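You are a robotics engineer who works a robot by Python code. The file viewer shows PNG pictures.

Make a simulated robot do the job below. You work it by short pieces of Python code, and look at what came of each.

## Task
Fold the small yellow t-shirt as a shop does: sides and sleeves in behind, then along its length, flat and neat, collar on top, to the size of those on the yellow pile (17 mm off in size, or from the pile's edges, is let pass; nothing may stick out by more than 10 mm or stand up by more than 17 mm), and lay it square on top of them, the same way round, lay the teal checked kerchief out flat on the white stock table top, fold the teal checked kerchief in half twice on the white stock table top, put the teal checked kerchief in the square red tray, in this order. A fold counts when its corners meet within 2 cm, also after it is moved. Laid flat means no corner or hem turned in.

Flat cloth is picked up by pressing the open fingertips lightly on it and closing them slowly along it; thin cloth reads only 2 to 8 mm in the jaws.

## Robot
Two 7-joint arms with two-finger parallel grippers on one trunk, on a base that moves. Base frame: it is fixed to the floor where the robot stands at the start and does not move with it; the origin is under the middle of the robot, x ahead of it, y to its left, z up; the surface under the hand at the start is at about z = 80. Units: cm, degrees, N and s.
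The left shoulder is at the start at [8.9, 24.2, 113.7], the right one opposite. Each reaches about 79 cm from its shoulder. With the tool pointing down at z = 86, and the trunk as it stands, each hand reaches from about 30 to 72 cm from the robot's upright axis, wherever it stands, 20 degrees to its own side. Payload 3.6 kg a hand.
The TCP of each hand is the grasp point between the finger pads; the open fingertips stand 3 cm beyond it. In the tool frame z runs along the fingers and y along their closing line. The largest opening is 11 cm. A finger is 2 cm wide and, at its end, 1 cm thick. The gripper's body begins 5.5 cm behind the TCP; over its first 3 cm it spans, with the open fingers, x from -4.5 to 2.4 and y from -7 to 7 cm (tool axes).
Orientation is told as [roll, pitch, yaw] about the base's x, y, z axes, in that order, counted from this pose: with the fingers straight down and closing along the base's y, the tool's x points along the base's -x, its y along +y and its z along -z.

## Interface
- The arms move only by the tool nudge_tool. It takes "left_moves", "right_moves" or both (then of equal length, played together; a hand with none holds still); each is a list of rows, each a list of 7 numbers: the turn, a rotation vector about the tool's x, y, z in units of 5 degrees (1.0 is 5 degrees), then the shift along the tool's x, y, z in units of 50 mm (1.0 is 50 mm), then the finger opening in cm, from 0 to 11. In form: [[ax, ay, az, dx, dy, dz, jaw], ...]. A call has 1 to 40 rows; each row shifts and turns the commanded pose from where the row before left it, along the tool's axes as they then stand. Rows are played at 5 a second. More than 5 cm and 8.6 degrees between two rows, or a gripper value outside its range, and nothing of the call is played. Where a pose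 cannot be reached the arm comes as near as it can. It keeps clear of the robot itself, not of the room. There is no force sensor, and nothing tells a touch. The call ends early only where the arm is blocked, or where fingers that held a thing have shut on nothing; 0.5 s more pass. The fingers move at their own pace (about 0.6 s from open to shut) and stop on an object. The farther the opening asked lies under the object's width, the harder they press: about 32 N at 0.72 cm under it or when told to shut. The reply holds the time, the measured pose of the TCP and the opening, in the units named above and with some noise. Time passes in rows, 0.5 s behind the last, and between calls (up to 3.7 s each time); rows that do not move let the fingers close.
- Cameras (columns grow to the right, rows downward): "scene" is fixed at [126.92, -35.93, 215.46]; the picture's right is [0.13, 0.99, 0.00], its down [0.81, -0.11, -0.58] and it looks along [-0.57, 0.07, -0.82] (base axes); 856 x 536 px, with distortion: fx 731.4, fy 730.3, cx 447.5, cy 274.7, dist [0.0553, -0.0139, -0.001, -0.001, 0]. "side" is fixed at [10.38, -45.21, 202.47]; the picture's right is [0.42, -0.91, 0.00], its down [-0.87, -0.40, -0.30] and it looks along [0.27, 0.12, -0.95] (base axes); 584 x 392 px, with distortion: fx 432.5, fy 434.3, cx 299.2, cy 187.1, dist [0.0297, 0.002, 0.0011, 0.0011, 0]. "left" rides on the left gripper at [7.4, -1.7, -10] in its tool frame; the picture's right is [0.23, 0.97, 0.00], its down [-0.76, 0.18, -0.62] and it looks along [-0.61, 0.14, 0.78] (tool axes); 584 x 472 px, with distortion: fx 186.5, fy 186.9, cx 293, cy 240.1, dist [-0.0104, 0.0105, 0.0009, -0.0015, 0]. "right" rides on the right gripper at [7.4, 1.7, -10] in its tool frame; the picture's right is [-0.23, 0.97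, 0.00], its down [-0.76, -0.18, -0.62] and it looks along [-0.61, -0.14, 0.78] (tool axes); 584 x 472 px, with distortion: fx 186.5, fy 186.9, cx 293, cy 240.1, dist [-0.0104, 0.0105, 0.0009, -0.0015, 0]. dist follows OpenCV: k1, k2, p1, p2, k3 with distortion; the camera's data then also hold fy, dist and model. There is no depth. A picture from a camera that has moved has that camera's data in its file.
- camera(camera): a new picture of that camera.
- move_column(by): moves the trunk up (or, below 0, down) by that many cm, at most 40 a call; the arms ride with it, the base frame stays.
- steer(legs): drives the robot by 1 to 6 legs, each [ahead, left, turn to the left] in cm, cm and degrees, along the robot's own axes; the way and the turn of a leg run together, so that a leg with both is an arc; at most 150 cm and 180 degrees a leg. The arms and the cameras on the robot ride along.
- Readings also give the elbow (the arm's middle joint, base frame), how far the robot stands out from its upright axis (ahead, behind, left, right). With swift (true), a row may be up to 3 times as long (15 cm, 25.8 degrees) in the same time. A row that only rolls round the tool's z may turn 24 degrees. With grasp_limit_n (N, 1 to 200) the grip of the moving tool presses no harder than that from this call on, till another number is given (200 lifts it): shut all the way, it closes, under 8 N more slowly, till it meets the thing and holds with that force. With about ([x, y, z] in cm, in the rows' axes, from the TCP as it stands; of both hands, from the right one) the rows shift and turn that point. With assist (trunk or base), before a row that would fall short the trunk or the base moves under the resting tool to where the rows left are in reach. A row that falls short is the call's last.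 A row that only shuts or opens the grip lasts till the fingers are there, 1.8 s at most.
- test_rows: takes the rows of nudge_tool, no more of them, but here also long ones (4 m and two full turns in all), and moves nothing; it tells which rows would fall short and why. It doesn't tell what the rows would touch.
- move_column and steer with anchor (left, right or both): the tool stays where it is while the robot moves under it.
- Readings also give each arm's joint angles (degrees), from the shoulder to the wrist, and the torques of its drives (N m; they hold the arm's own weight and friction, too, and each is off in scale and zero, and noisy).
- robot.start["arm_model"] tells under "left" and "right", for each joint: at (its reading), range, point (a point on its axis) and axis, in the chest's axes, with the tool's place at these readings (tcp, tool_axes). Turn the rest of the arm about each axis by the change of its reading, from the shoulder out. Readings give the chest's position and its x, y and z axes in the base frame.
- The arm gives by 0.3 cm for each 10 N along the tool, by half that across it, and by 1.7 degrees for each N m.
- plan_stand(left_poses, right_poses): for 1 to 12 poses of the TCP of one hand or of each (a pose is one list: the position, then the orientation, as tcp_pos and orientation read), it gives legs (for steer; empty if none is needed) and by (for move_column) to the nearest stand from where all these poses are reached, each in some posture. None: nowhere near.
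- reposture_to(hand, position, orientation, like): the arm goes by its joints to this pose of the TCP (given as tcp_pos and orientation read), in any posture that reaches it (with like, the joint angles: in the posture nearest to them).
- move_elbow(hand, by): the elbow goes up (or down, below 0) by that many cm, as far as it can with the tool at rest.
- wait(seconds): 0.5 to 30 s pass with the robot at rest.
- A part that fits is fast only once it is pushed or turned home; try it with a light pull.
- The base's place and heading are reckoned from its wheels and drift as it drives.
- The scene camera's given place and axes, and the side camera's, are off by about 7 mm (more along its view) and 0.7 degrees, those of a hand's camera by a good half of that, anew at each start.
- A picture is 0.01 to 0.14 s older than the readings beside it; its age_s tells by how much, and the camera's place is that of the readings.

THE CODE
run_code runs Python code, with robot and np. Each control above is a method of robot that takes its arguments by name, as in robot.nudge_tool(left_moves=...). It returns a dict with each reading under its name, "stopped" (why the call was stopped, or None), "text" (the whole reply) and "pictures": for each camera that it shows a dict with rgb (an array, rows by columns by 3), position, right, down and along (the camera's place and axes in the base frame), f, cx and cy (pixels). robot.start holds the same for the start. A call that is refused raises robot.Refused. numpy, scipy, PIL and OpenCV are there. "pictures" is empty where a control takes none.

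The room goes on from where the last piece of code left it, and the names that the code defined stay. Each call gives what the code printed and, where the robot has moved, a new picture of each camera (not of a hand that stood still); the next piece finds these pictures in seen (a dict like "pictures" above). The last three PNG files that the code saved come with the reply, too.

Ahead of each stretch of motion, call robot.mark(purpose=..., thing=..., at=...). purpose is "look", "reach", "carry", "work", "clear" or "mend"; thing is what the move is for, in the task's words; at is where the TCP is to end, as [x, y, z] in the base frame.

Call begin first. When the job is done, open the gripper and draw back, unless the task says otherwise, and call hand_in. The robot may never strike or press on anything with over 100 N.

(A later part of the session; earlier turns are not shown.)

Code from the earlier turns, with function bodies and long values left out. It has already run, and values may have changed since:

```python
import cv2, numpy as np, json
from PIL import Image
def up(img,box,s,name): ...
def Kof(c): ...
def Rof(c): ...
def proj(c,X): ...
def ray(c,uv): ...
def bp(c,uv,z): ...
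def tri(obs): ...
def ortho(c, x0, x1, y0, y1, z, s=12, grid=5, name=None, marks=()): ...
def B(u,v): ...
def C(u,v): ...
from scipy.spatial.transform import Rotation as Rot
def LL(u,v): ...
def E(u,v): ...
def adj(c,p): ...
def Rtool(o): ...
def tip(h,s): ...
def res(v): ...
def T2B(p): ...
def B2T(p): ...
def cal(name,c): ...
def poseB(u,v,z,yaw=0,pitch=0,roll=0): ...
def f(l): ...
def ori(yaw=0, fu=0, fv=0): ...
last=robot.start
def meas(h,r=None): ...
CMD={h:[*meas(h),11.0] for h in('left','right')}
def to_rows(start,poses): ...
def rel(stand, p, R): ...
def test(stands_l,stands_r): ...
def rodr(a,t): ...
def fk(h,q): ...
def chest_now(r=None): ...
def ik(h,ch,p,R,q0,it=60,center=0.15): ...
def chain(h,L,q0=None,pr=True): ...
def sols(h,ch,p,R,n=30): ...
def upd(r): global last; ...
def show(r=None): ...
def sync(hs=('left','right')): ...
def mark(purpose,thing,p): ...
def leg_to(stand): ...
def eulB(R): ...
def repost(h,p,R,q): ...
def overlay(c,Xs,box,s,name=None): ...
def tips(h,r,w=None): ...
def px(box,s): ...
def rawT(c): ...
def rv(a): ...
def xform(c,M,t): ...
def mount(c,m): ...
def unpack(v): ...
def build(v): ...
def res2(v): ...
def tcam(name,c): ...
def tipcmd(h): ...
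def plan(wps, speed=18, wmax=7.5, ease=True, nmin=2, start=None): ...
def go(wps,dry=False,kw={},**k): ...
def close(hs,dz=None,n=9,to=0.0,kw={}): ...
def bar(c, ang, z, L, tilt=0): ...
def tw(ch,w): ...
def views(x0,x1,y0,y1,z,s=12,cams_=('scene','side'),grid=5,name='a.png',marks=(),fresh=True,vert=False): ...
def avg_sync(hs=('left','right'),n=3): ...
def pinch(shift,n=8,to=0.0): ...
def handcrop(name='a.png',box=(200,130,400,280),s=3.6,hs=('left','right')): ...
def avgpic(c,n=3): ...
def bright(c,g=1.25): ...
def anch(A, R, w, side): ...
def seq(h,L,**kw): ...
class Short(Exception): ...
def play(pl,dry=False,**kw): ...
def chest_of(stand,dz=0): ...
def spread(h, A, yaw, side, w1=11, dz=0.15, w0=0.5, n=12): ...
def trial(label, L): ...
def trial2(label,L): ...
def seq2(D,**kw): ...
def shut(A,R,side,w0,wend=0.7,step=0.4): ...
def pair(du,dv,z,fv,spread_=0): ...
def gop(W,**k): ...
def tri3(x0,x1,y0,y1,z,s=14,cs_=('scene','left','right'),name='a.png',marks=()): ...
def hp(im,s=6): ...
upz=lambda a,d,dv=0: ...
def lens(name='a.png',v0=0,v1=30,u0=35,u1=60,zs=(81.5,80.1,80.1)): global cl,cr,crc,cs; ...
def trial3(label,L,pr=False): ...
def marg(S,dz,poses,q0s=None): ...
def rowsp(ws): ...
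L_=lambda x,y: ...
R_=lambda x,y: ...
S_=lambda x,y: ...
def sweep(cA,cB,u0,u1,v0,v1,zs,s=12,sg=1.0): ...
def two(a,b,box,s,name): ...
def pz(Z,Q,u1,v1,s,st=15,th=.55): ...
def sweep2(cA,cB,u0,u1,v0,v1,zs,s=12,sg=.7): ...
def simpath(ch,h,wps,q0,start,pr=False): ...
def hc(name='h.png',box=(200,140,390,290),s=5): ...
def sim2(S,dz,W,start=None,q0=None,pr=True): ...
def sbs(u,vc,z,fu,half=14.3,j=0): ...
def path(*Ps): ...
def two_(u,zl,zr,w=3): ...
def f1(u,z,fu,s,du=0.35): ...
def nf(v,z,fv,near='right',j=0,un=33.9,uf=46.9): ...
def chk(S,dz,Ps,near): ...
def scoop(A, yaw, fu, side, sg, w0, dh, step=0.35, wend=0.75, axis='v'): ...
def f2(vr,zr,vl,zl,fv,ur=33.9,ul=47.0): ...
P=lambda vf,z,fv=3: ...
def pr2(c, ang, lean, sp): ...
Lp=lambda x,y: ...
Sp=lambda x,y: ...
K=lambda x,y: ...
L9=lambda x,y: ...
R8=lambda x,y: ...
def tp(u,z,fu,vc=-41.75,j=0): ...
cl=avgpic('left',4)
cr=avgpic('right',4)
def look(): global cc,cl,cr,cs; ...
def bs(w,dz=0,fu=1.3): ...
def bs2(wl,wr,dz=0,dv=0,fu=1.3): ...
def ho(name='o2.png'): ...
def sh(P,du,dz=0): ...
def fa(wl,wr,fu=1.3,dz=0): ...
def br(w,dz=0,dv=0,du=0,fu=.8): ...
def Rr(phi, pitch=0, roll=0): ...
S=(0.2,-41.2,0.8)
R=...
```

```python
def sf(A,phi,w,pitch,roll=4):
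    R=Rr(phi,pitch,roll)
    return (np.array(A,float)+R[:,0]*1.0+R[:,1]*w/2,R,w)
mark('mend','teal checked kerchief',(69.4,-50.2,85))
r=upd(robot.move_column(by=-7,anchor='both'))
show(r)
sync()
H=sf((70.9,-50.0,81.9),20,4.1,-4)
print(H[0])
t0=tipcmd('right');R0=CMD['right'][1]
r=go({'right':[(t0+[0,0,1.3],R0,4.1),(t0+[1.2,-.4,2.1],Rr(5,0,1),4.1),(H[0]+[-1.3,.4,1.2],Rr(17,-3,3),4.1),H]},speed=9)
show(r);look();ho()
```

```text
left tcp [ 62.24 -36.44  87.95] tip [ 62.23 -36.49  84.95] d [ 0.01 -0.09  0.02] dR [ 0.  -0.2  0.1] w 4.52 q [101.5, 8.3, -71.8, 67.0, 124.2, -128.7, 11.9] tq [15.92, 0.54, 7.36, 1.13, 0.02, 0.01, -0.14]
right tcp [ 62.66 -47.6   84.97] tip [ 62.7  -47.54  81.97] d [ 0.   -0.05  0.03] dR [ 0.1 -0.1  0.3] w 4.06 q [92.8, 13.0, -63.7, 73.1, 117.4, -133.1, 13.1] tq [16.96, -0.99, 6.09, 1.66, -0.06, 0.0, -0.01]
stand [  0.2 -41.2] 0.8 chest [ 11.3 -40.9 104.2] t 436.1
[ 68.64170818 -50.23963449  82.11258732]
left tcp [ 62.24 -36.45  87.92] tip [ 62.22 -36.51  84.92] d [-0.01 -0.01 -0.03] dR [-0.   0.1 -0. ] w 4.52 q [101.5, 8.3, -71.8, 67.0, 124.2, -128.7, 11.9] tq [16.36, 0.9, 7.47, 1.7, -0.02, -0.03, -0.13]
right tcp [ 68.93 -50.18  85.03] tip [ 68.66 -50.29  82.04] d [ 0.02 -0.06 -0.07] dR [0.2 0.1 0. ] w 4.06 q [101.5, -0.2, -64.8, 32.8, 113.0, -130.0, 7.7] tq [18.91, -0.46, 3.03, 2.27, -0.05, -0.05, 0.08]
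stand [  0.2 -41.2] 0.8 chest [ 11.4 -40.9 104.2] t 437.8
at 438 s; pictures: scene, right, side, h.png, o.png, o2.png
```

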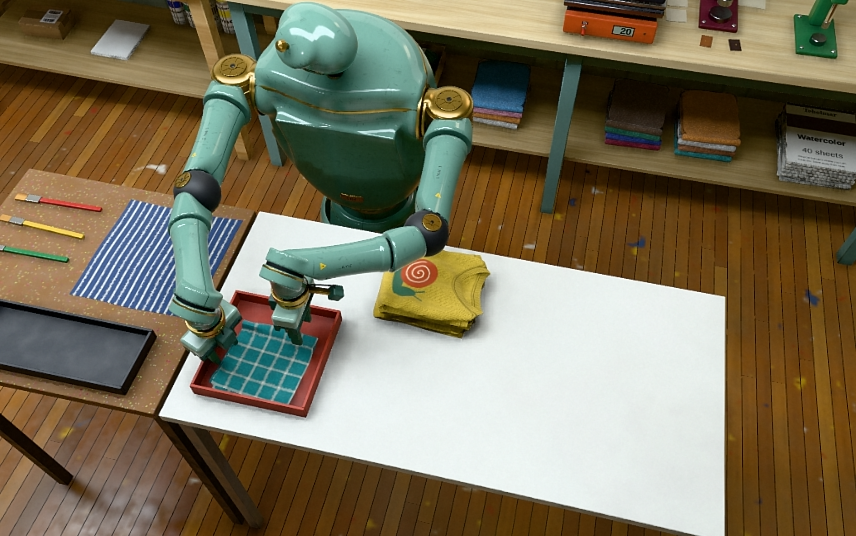

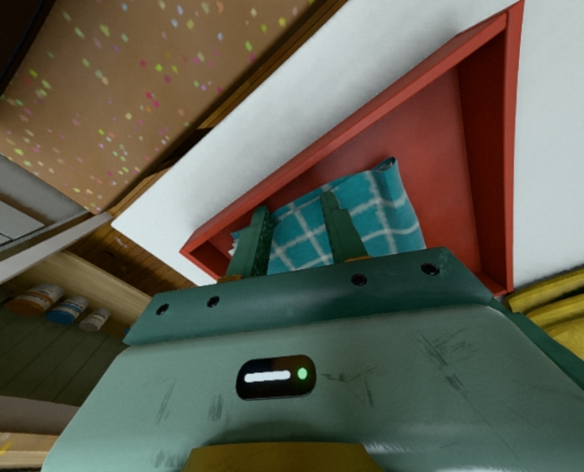

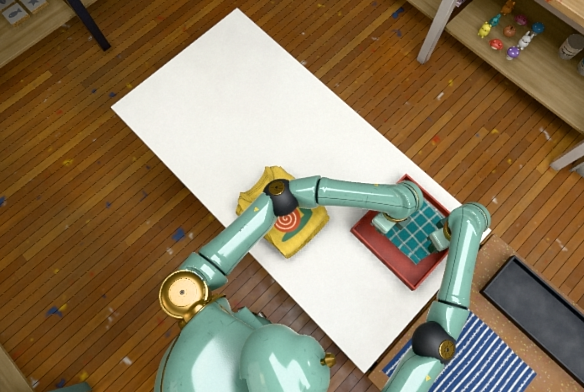

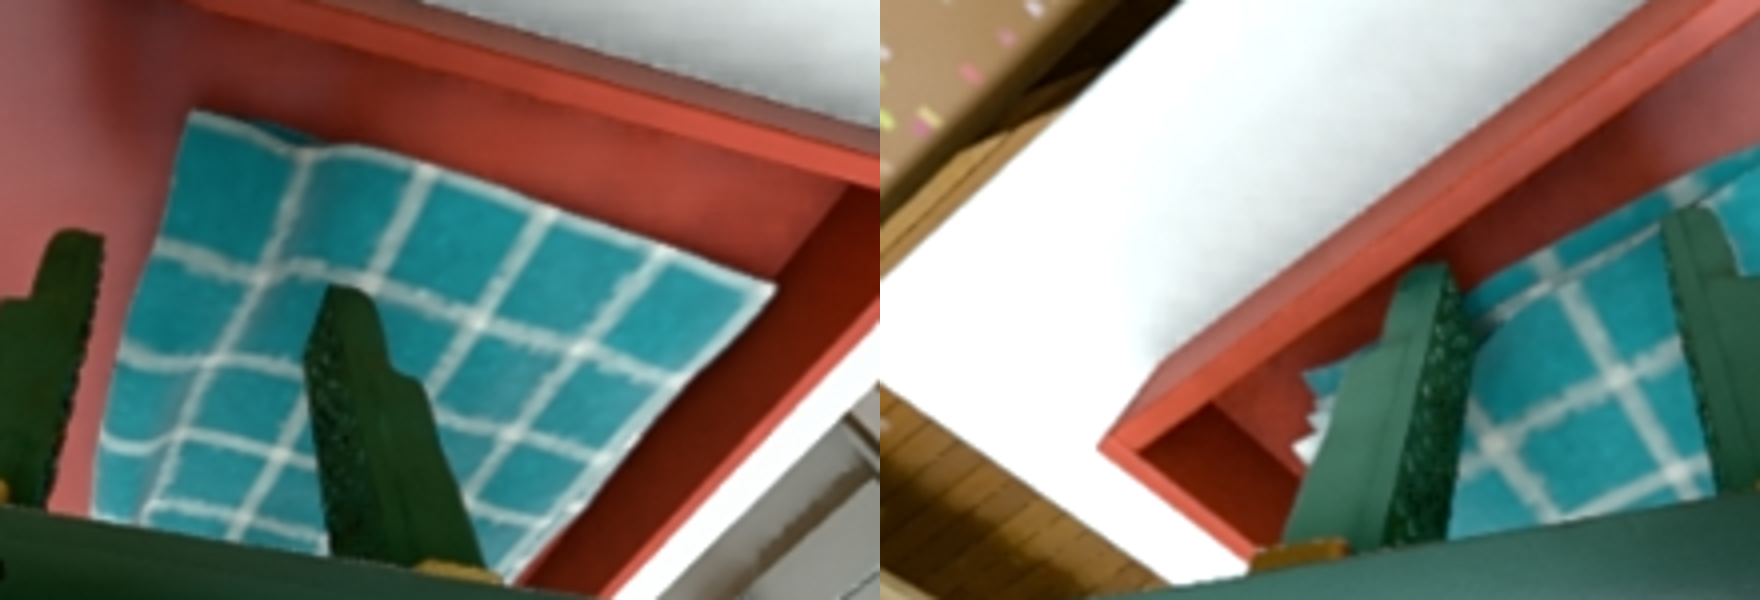

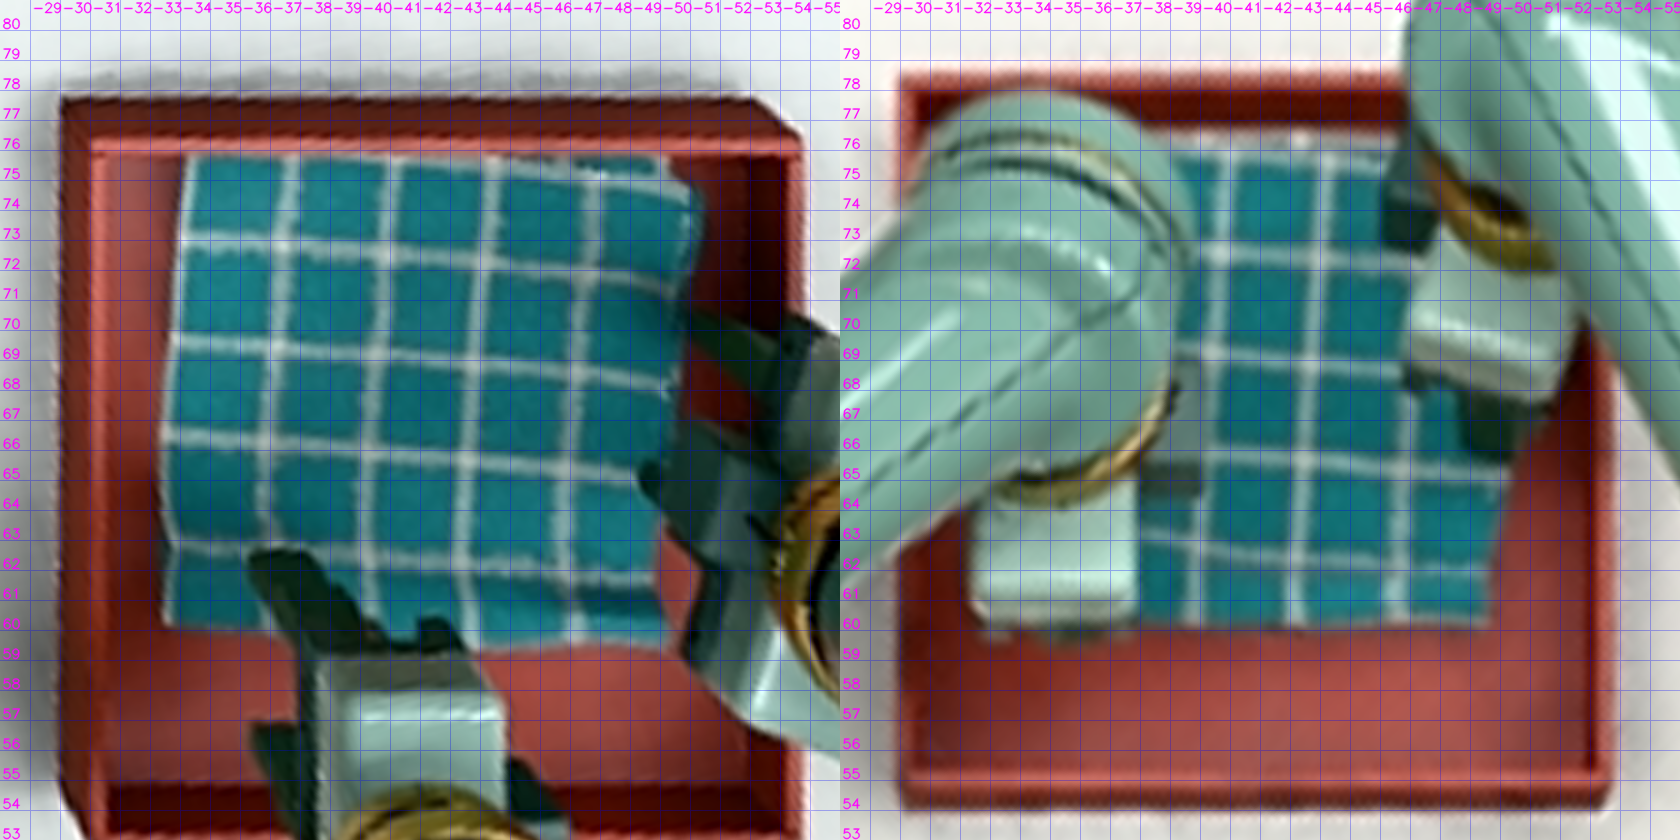

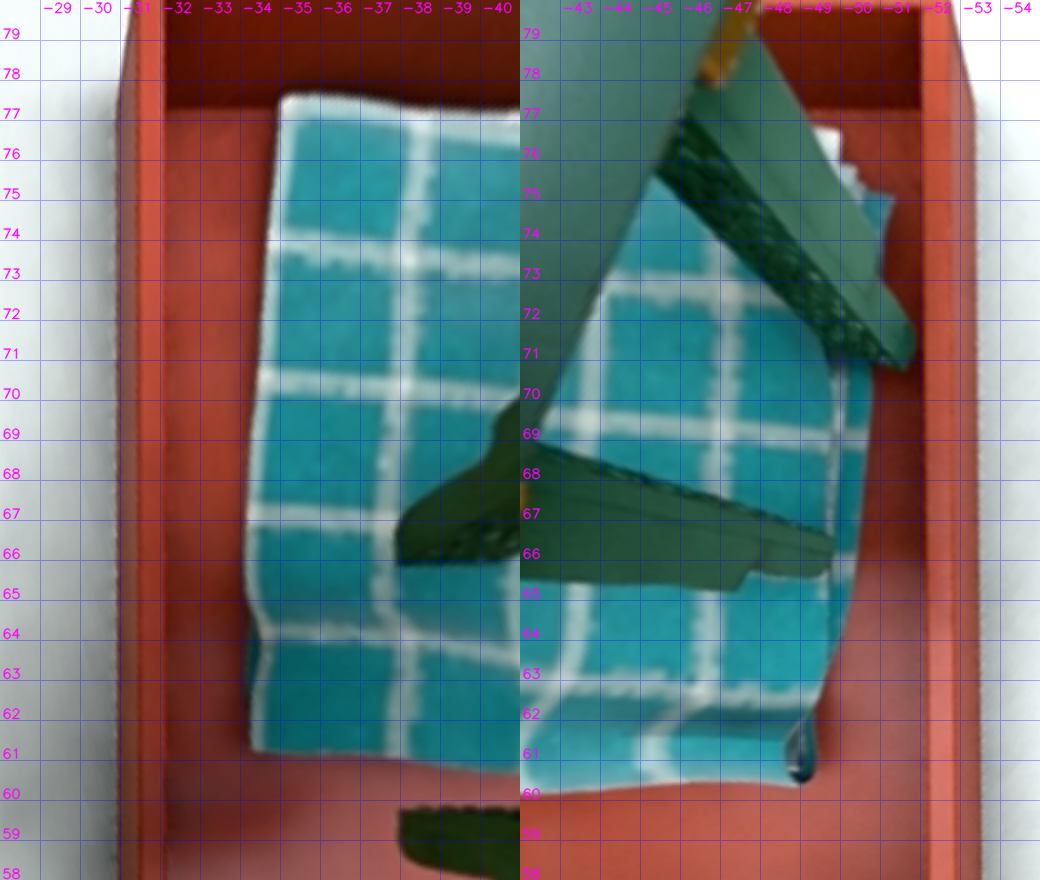

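```python
def zoomfinger(cam,name='z.png',u0=64,u1=78,v0=-54,v1=-45,s=70):
    im=ortho(bright(cam),u0,u1,v0,v1,80.85,s,1).copy()
    p,R=meas('right');w=last['right_grip_width'];tip=p+3*R[:,2]
    for sg in (-1,1):
        pts=[tip+R[:,0]*x+sg*R[:,1]*(w/2+y) for x,y in ((-1,0),(1,0),(1,1),(-1,1))]
        px=np.array([[(v1-q[1])*s,(u1-q[0])*s] for q in pts]).round().astype(np.int32)
        cv2.polylines(im,[px],True,(255,255,0),1)
        print(np.round(pts,2).tolist())
    return im
import cv2
a=zoomfinger(cr)
b=np.array(Image.fromarray(bright(cr)['rgb']).crop((215,170,355,280)).resize((1247,980),Image.BICUBIC))
Image.fromarray(np.hstack([a,b])).save('z.png')
```

```text
[[70.9, -50.04, 81.83], [70.22, -51.92, 81.96], [71.16, -52.26, 81.89], [71.83, -50.38, 81.76]]
[[67.09, -48.66, 82.13], [66.42, -50.54, 82.26], [65.48, -50.2, 82.33], [66.15, -48.32, 82.2]]
at 438 s; pictures: z.png
```

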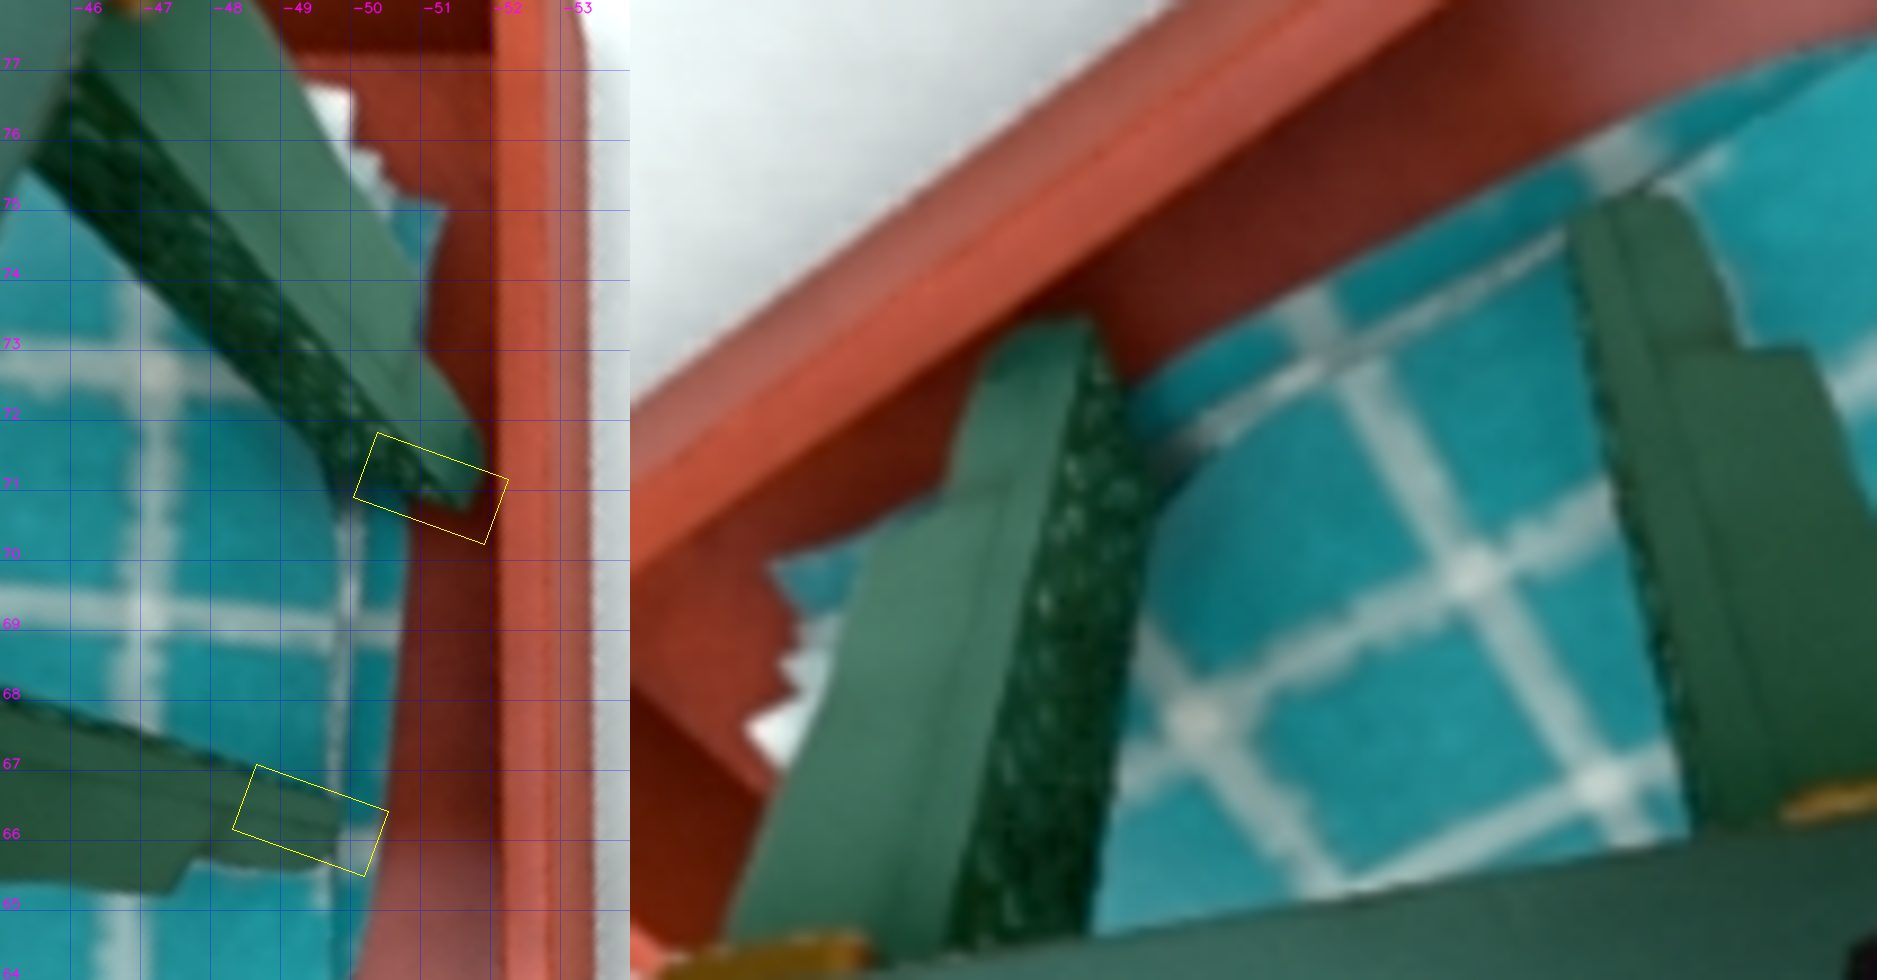

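```python
A=np.array([70.9,-49.9,80.76])
L=[sf(A+[0,0,.6],20,4.1,-4),sf(A+[0,0,.2],20,4.1,-4),sf(A,20,4.1,-4),sf(A,20,4.1,-4),sf(A+[.25,.02,0],20,4.1,-4),sf(A+[.5,.04,0],20,4.1,-4),sf(A+[.75,.06,0],20,4.1,-4)]
r=seq('right',L)
show(r);look()
def zz():
    a=zoomfinger(cr)
    b=ortho(cl,64,78,-53,-44,80.7,70,1)
    c=np.array(Image.fromarray(bright(cr)['rgb']).crop((215,190,285,280)).resize((762,980),Image.BICUBIC))
    Image.fromarray(np.hstack([a,b,c])).save('z.png')
zz()
```

```text
left tcp [ 62.23 -36.43  87.9 ] tip [ 62.21 -36.49  84.9 ] d [-0.01  0.01 -0.05] dR [-0.   0.1 -0. ] w 4.52 q [101.5, 8.3, -71.8, 67.0, 124.2, -128.7, 11.9] tq [17.18, 0.86, 7.29, 2.36, 0.02, -0.03, -0.11]
right tcp [ 69.68 -50.02  83.87] tip [ 69.42 -50.14  80.88] d [ 0.02 -0.07 -0.09] dR [0.2 0.  0. ] w 4.06 q [102.2, -4.1, -64.9, 23.7, 108.5, -124.9, -0.1] tq [18.05, -1.18, 1.97, 2.29, -0.05, 0.01, 0.03]
stand [  0.2 -41.2] 0.8 chest [ 11.4 -40.9 104.2] t 439.6
[[71.65, -49.89, 80.67], [70.98, -51.77, 80.81], [71.92, -52.11, 80.73], [72.59, -50.23, 80.6]]
[[67.85, -48.51, 80.96], [67.18, -50.38, 81.1], [66.24, -50.04, 81.17], [66.91, -48.17, 81.03]]
at 440 s; pictures: scene, right, side, h.png, o.png
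```

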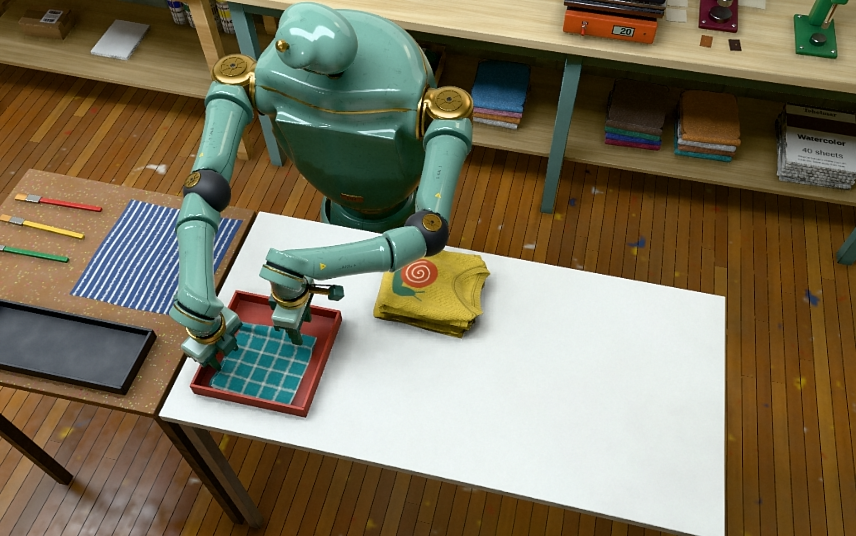

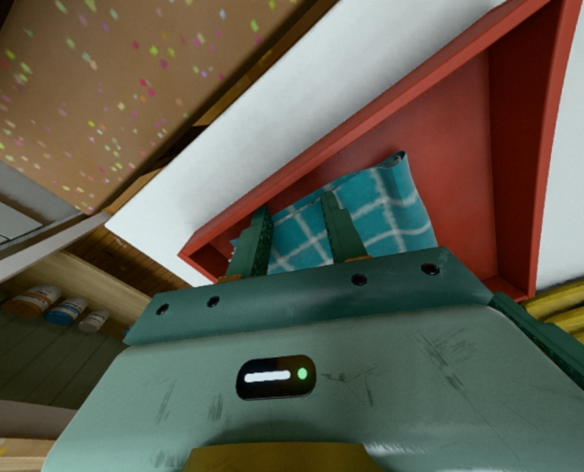

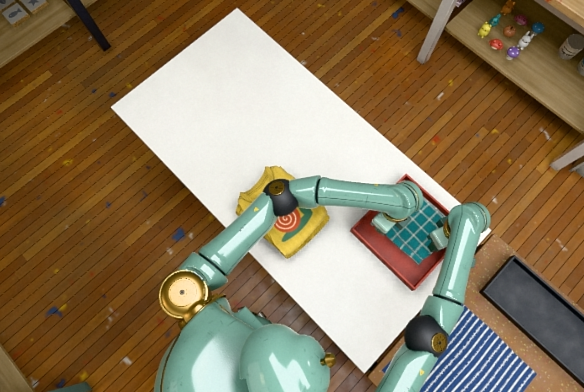

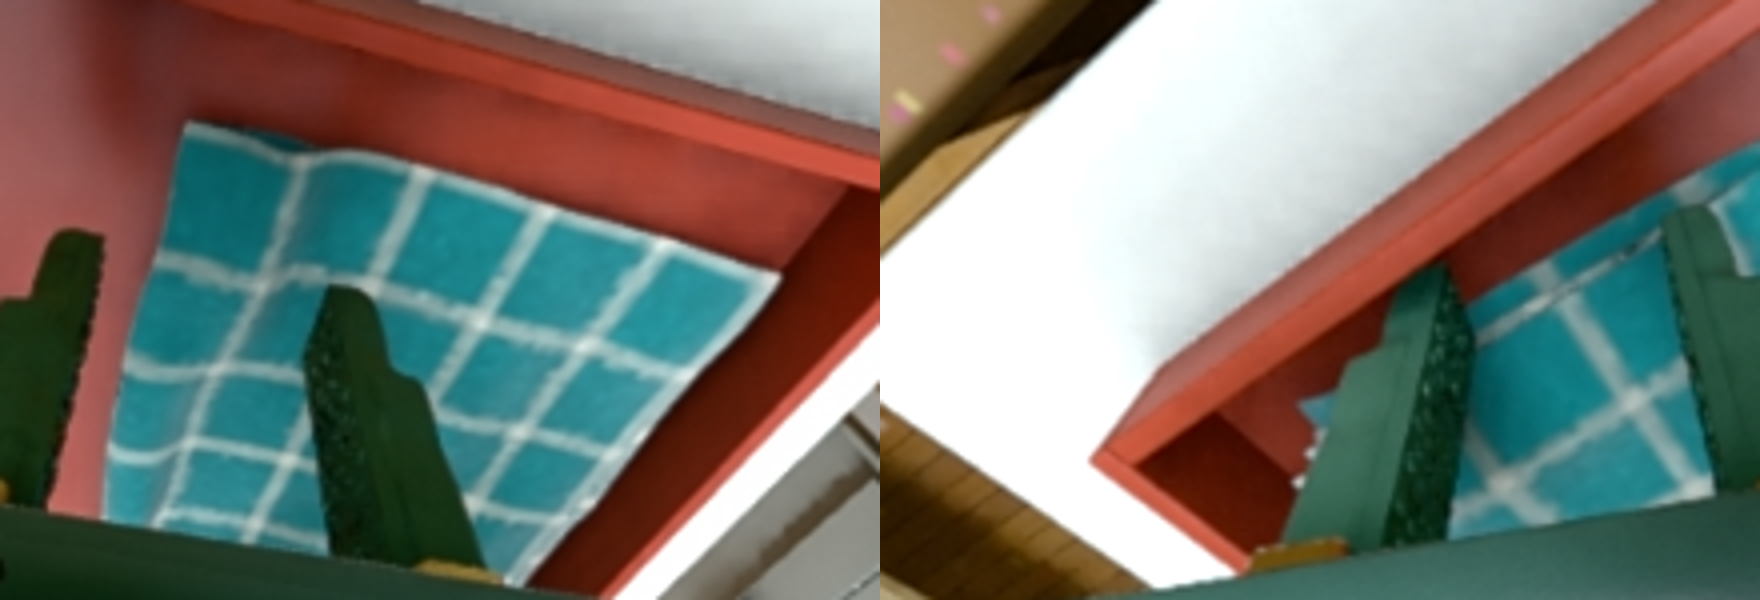

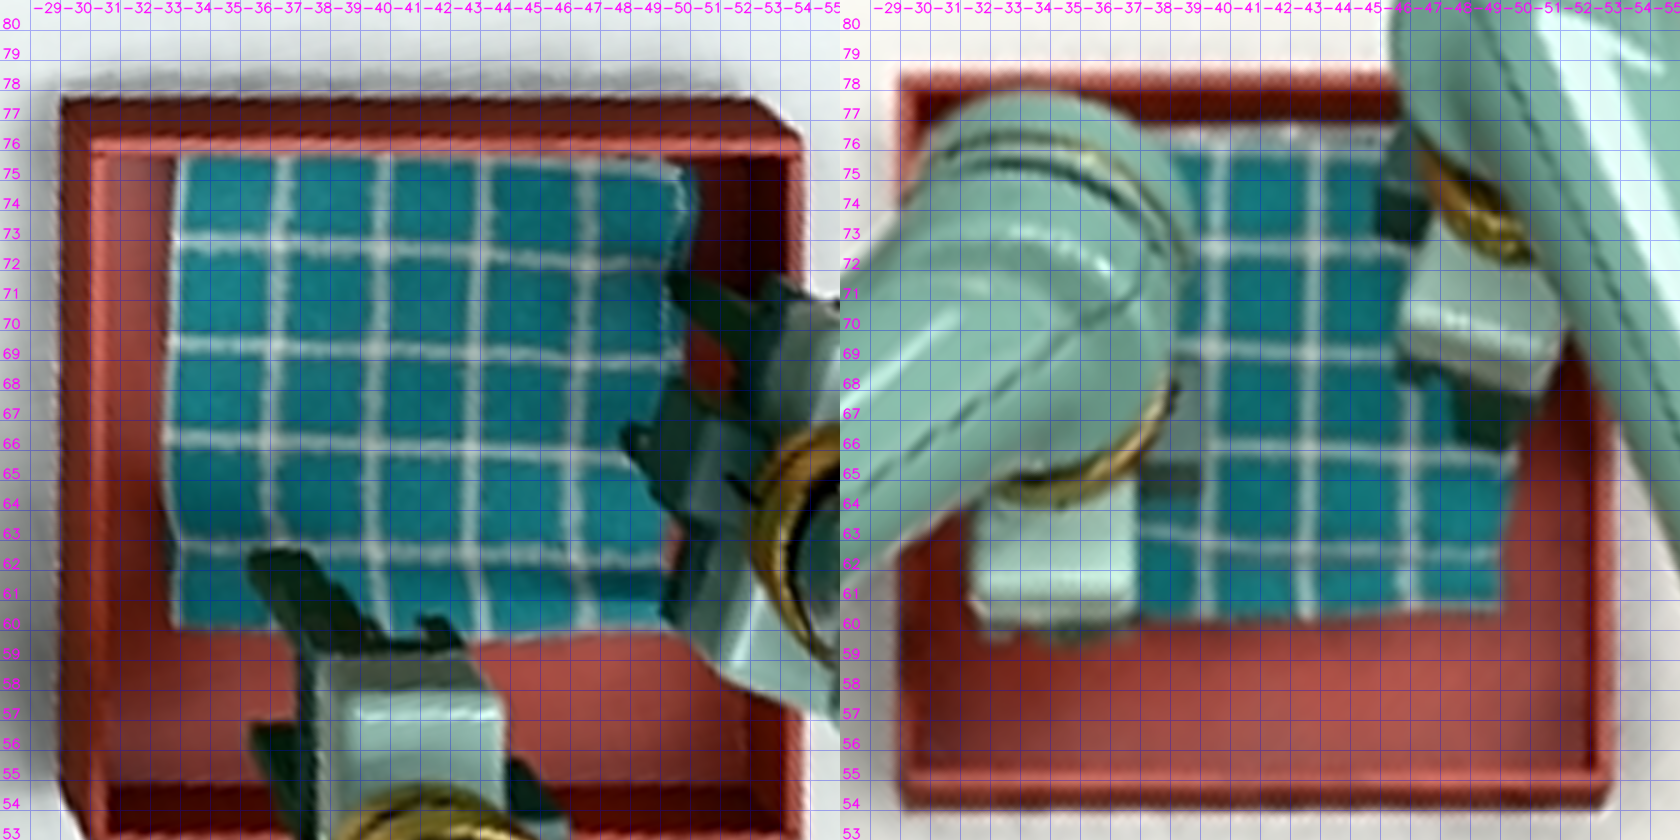

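```python
def zz():
    a=zoomfinger(cr)
    b=ortho(cl,64,78,-53,-44,80.7,70,1)
    c=np.array(Image.fromarray(bright(cr)['rgb']).crop((215,190,285,280)).resize((762,980),Image.BICUBIC))
    Image.fromarray(np.hstack([a,b,c])).save('z2.png')
zz()
```

```text
[[71.65, -49.89, 80.67], [70.98, -51.77, 80.81], [71.92, -52.11, 80.73], [72.59, -50.23, 80.6]]
[[67.85, -48.51, 80.96], [67.18, -50.38, 81.1], [66.24, -50.04, 81.17], [66.91, -48.17, 81.03]]
at 440 s; pictures: none, as the robot has not moved
```

View z2.png

```text
The path z2.png is not an absolute path, it should start with `/`. Maybe you meant /z2.png?
```

```python
import os
print(os.getcwd(), os.path.exists('z2.png'))
im=Image.open('z2.png');print(im.size)
im.resize((im.size[0]*4//5,im.size[1]*4//5)).save('z3.png')
```

```text
/workdir/runs/start0 True
(2022, 980)
at 440 s; pictures: z3.png
```

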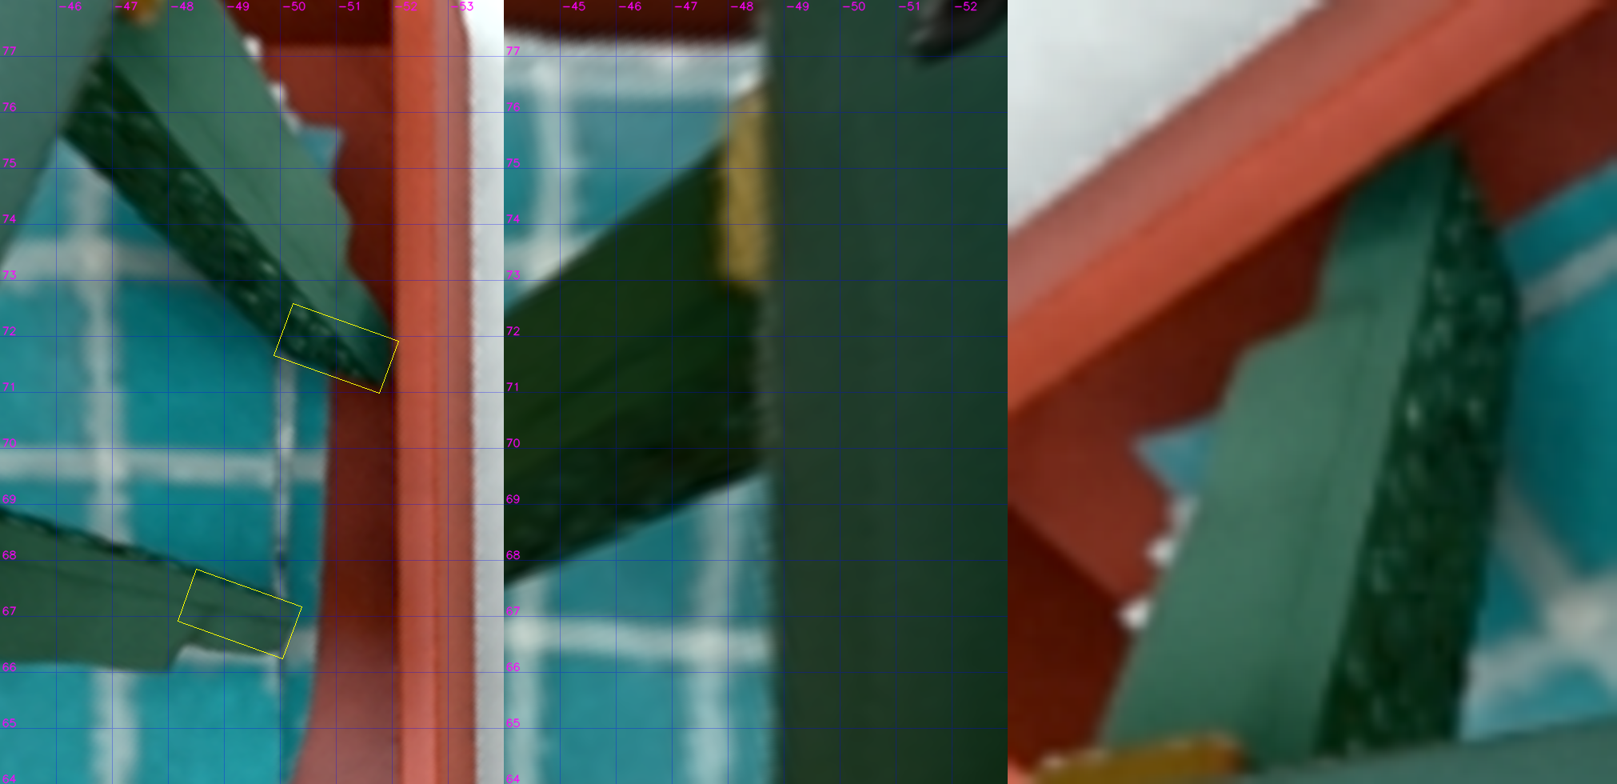

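```python
def two(A,B,roll=4):
    A=np.array(A,float);B=np.array(B,float);d=A-B;w=np.linalg.norm(d)
    return sf(A,np.degrees(np.arctan2(-d[1],d[0])),w,np.degrees(np.arcsin(d[2]/w)),roll)
A0=A+[.75,.06,0]
t,R,w=sf(A0,20,4.1,-4);B0=A0+R[:,1]*w;print(A0,B0)
L=[two(A0+[.36*k,0.0,-.01],B0+[0,0,-.03]) for k in (1,2,3)]
r=seq('right',L)
show(r);look()
def zz():
    a=zoomfinger(cr)
    c=np.array(Image.fromarray(bright(cr)['rgb']).crop((205,185,305,285)).resize((980,980),Image.BICUBIC))
    Image.fromarray(np.hstack([a,c])).save('z.png')
zz()
```

```text
[ 71.65 -49.84  80.76] [ 67.80664534 -48.4411333   81.04600154]
left tcp [ 62.25 -36.45  87.91] tip [ 62.23 -36.5   84.91] d [ 0.   -0.01 -0.04] dR [-0.   0.1 -0. ] w 4.52 q [101.7, 8.3, -71.8, 67.1, 124.4, -128.7, 12.0] tq [16.86, 0.8, 7.32, 1.25, -0.04, -0.03, -0.1]
right tcp [ 70.24 -49.98  83.86] tip [ 70.04 -50.15  80.87] d [ 0.04 -0.04 -0.08] dR [-0.2 -0.1 -0.2] w 5.15 q [103.4, -6.3, -65.7, 19.4, 105.8, -122.2, -7.2] tq [19.24, -0.41, 1.99, 1.89, 0.0, -0.3, 0.1]
stand [  0.2 -41.2] 0.8 chest [ 11.4 -40.9 104.1] t 440.9
[[72.79, -49.91, 80.67], [72.24, -51.82, 80.82], [73.2, -52.1, 80.77], [73.75, -50.18, 80.62]]
[[67.84, -48.48, 80.92], [67.3, -50.4, 81.07], [66.34, -50.12, 81.12], [66.88, -48.2, 80.97]]
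at 441 s; pictures: scene, right, side, h.png, o.png, z.png
```

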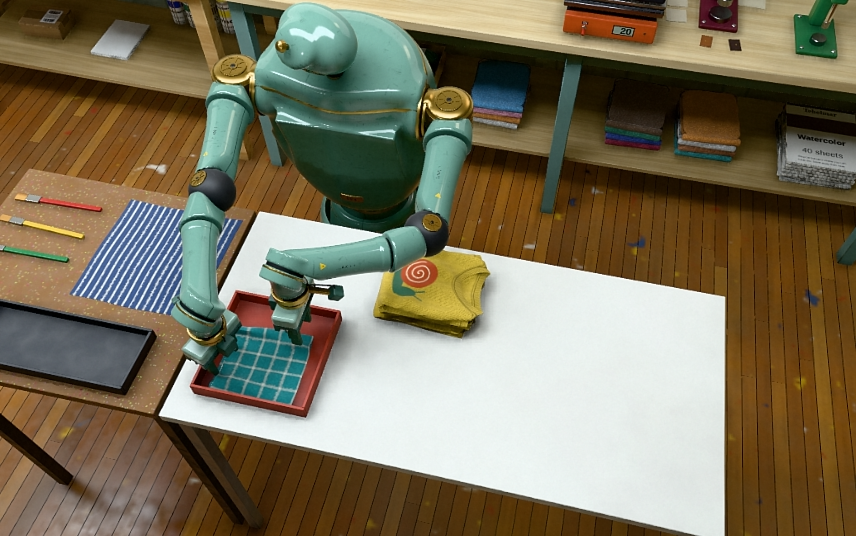

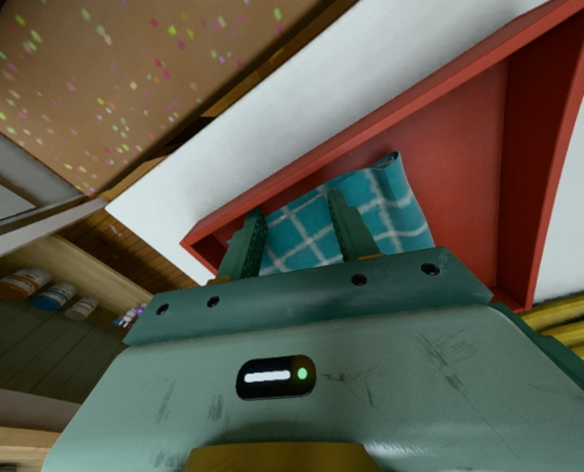

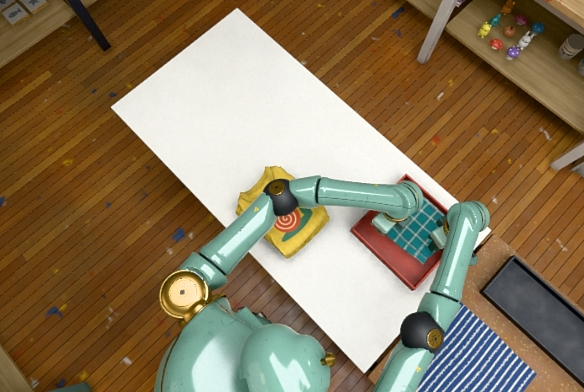

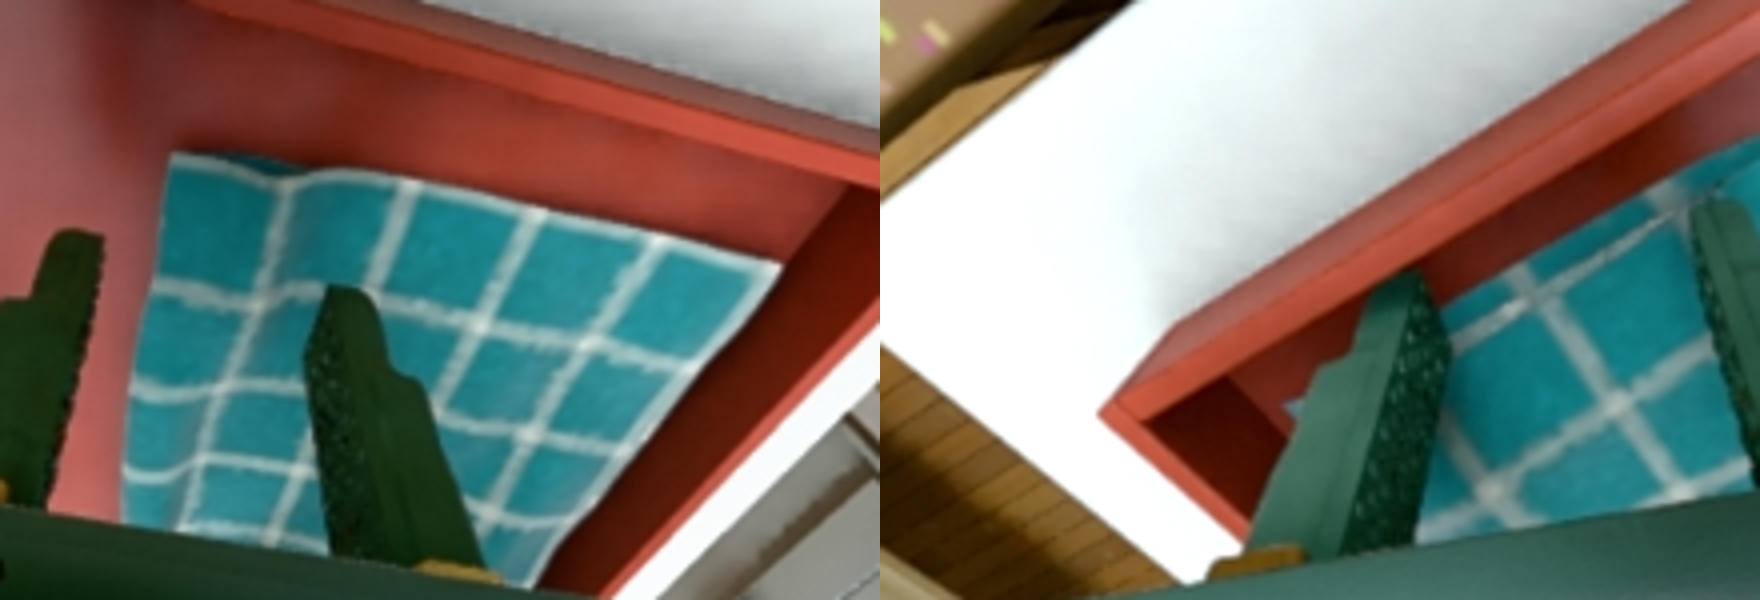

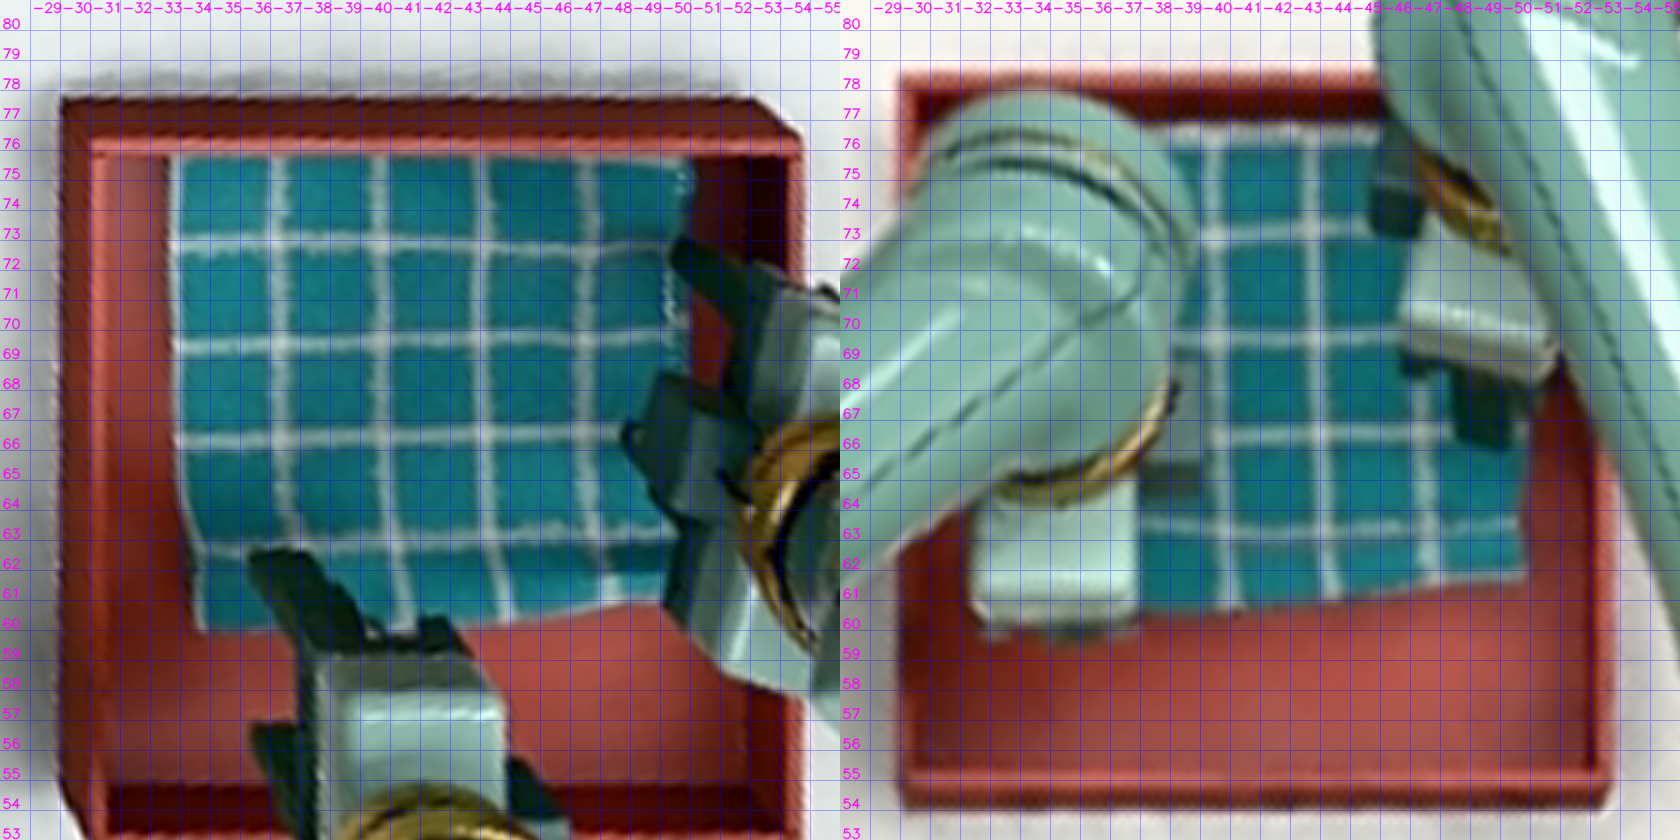

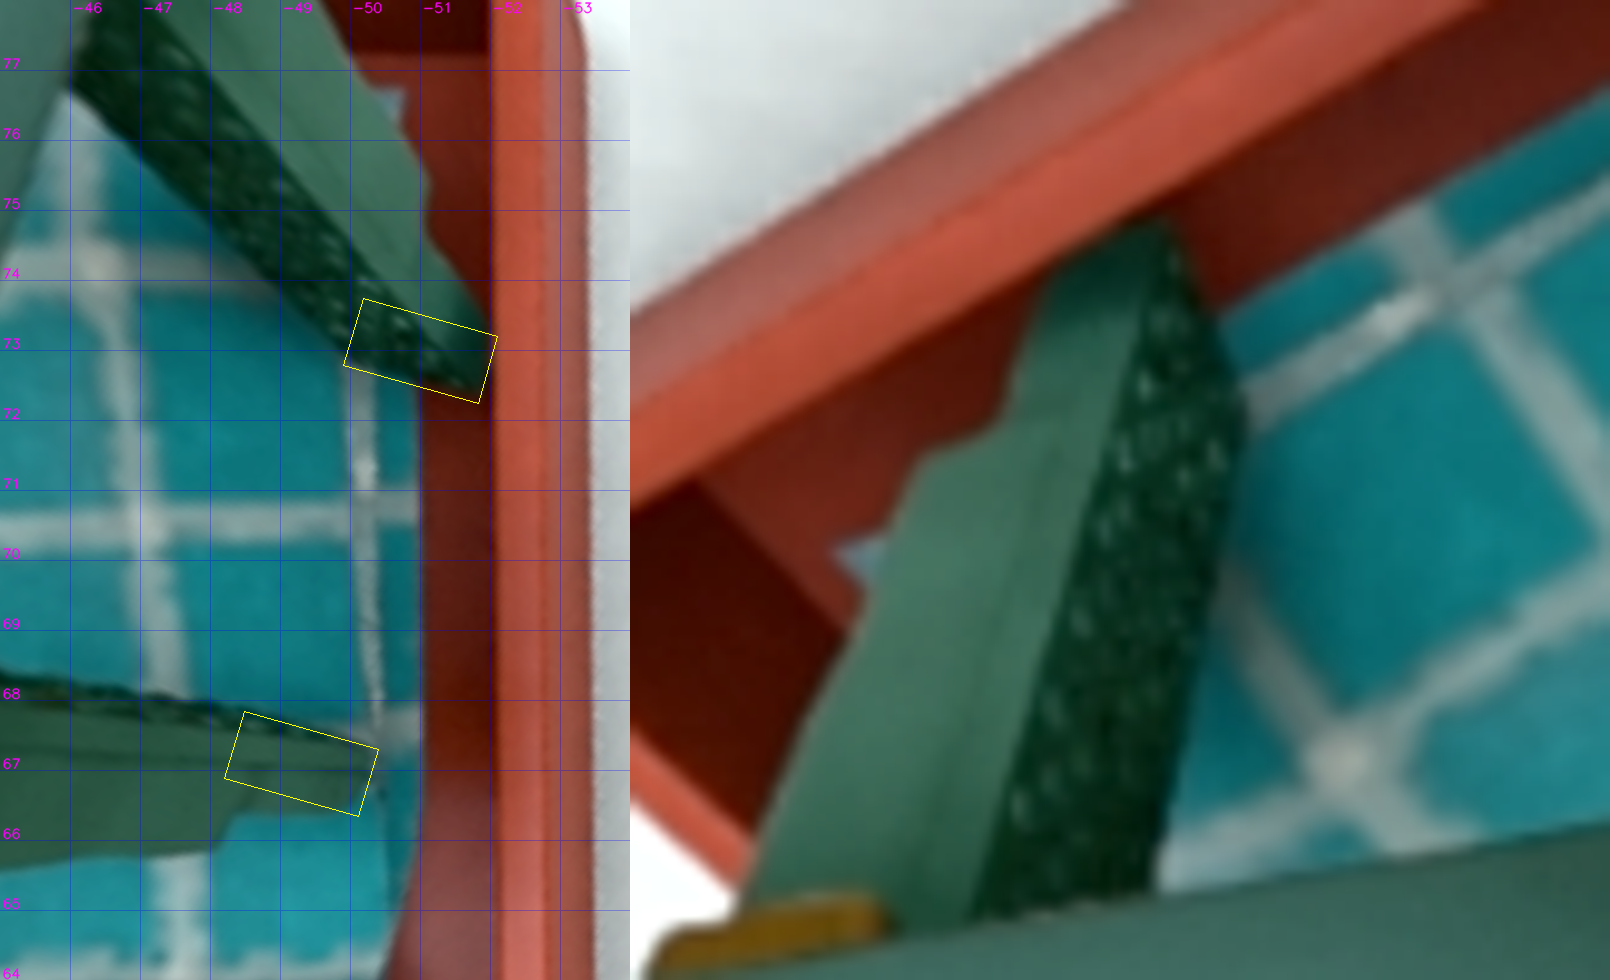

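```python
A1=np.array([72.73,-49.84,80.66]);B1=np.array([67.76,-48.44,80.86])
L=[two(A1+[0,0,.03],B1+[0,0,.07]),two(A1,B1),two(A1,B1)]+[two(A1,B1+[-.38*k,-.03*k,0]) for k in (1,2,3)]
r=seq('right',L)
show(r);look();zz()
```

```text
left tcp [ 62.23 -36.43  87.9 ] tip [ 62.21 -36.49  84.9 ] d [-0.01  0.01 -0.05] dR [-0.   0.1 -0. ] w 4.52 q [101.6, 8.3, -71.8, 67.1, 124.4, -128.7, 12.0] tq [16.55, 0.84, 6.89, 1.5, 0.07, 0.01, -0.12]
right tcp [ 69.68 -50.    83.85] tip [ 69.55 -50.18  80.86] d [ 0.07 -0.03  0.03] dR [ 0.2 -0.2 -0.3] w 6.24 q [100.4, -0.4, -65.3, 33.8, 107.8, -125.7, -1.9] tq [17.37, -0.45, 2.99, 1.93, 0.2, -0.29, 0.08]
stand [  0.2 -41.2] 0.8 chest [ 11.4 -40.9 104.1] t 442.6
[[72.81, -49.87, 80.7], [72.38, -51.82, 80.83], [73.36, -52.04, 80.8], [73.78, -50.09, 80.67]]
[[66.71, -48.53, 80.88], [66.29, -50.48, 81.02], [65.31, -50.27, 81.05], [65.74, -48.32, 80.91]]
at 443 s; pictures: scene, right, side, h.png, o.png, z.png
```

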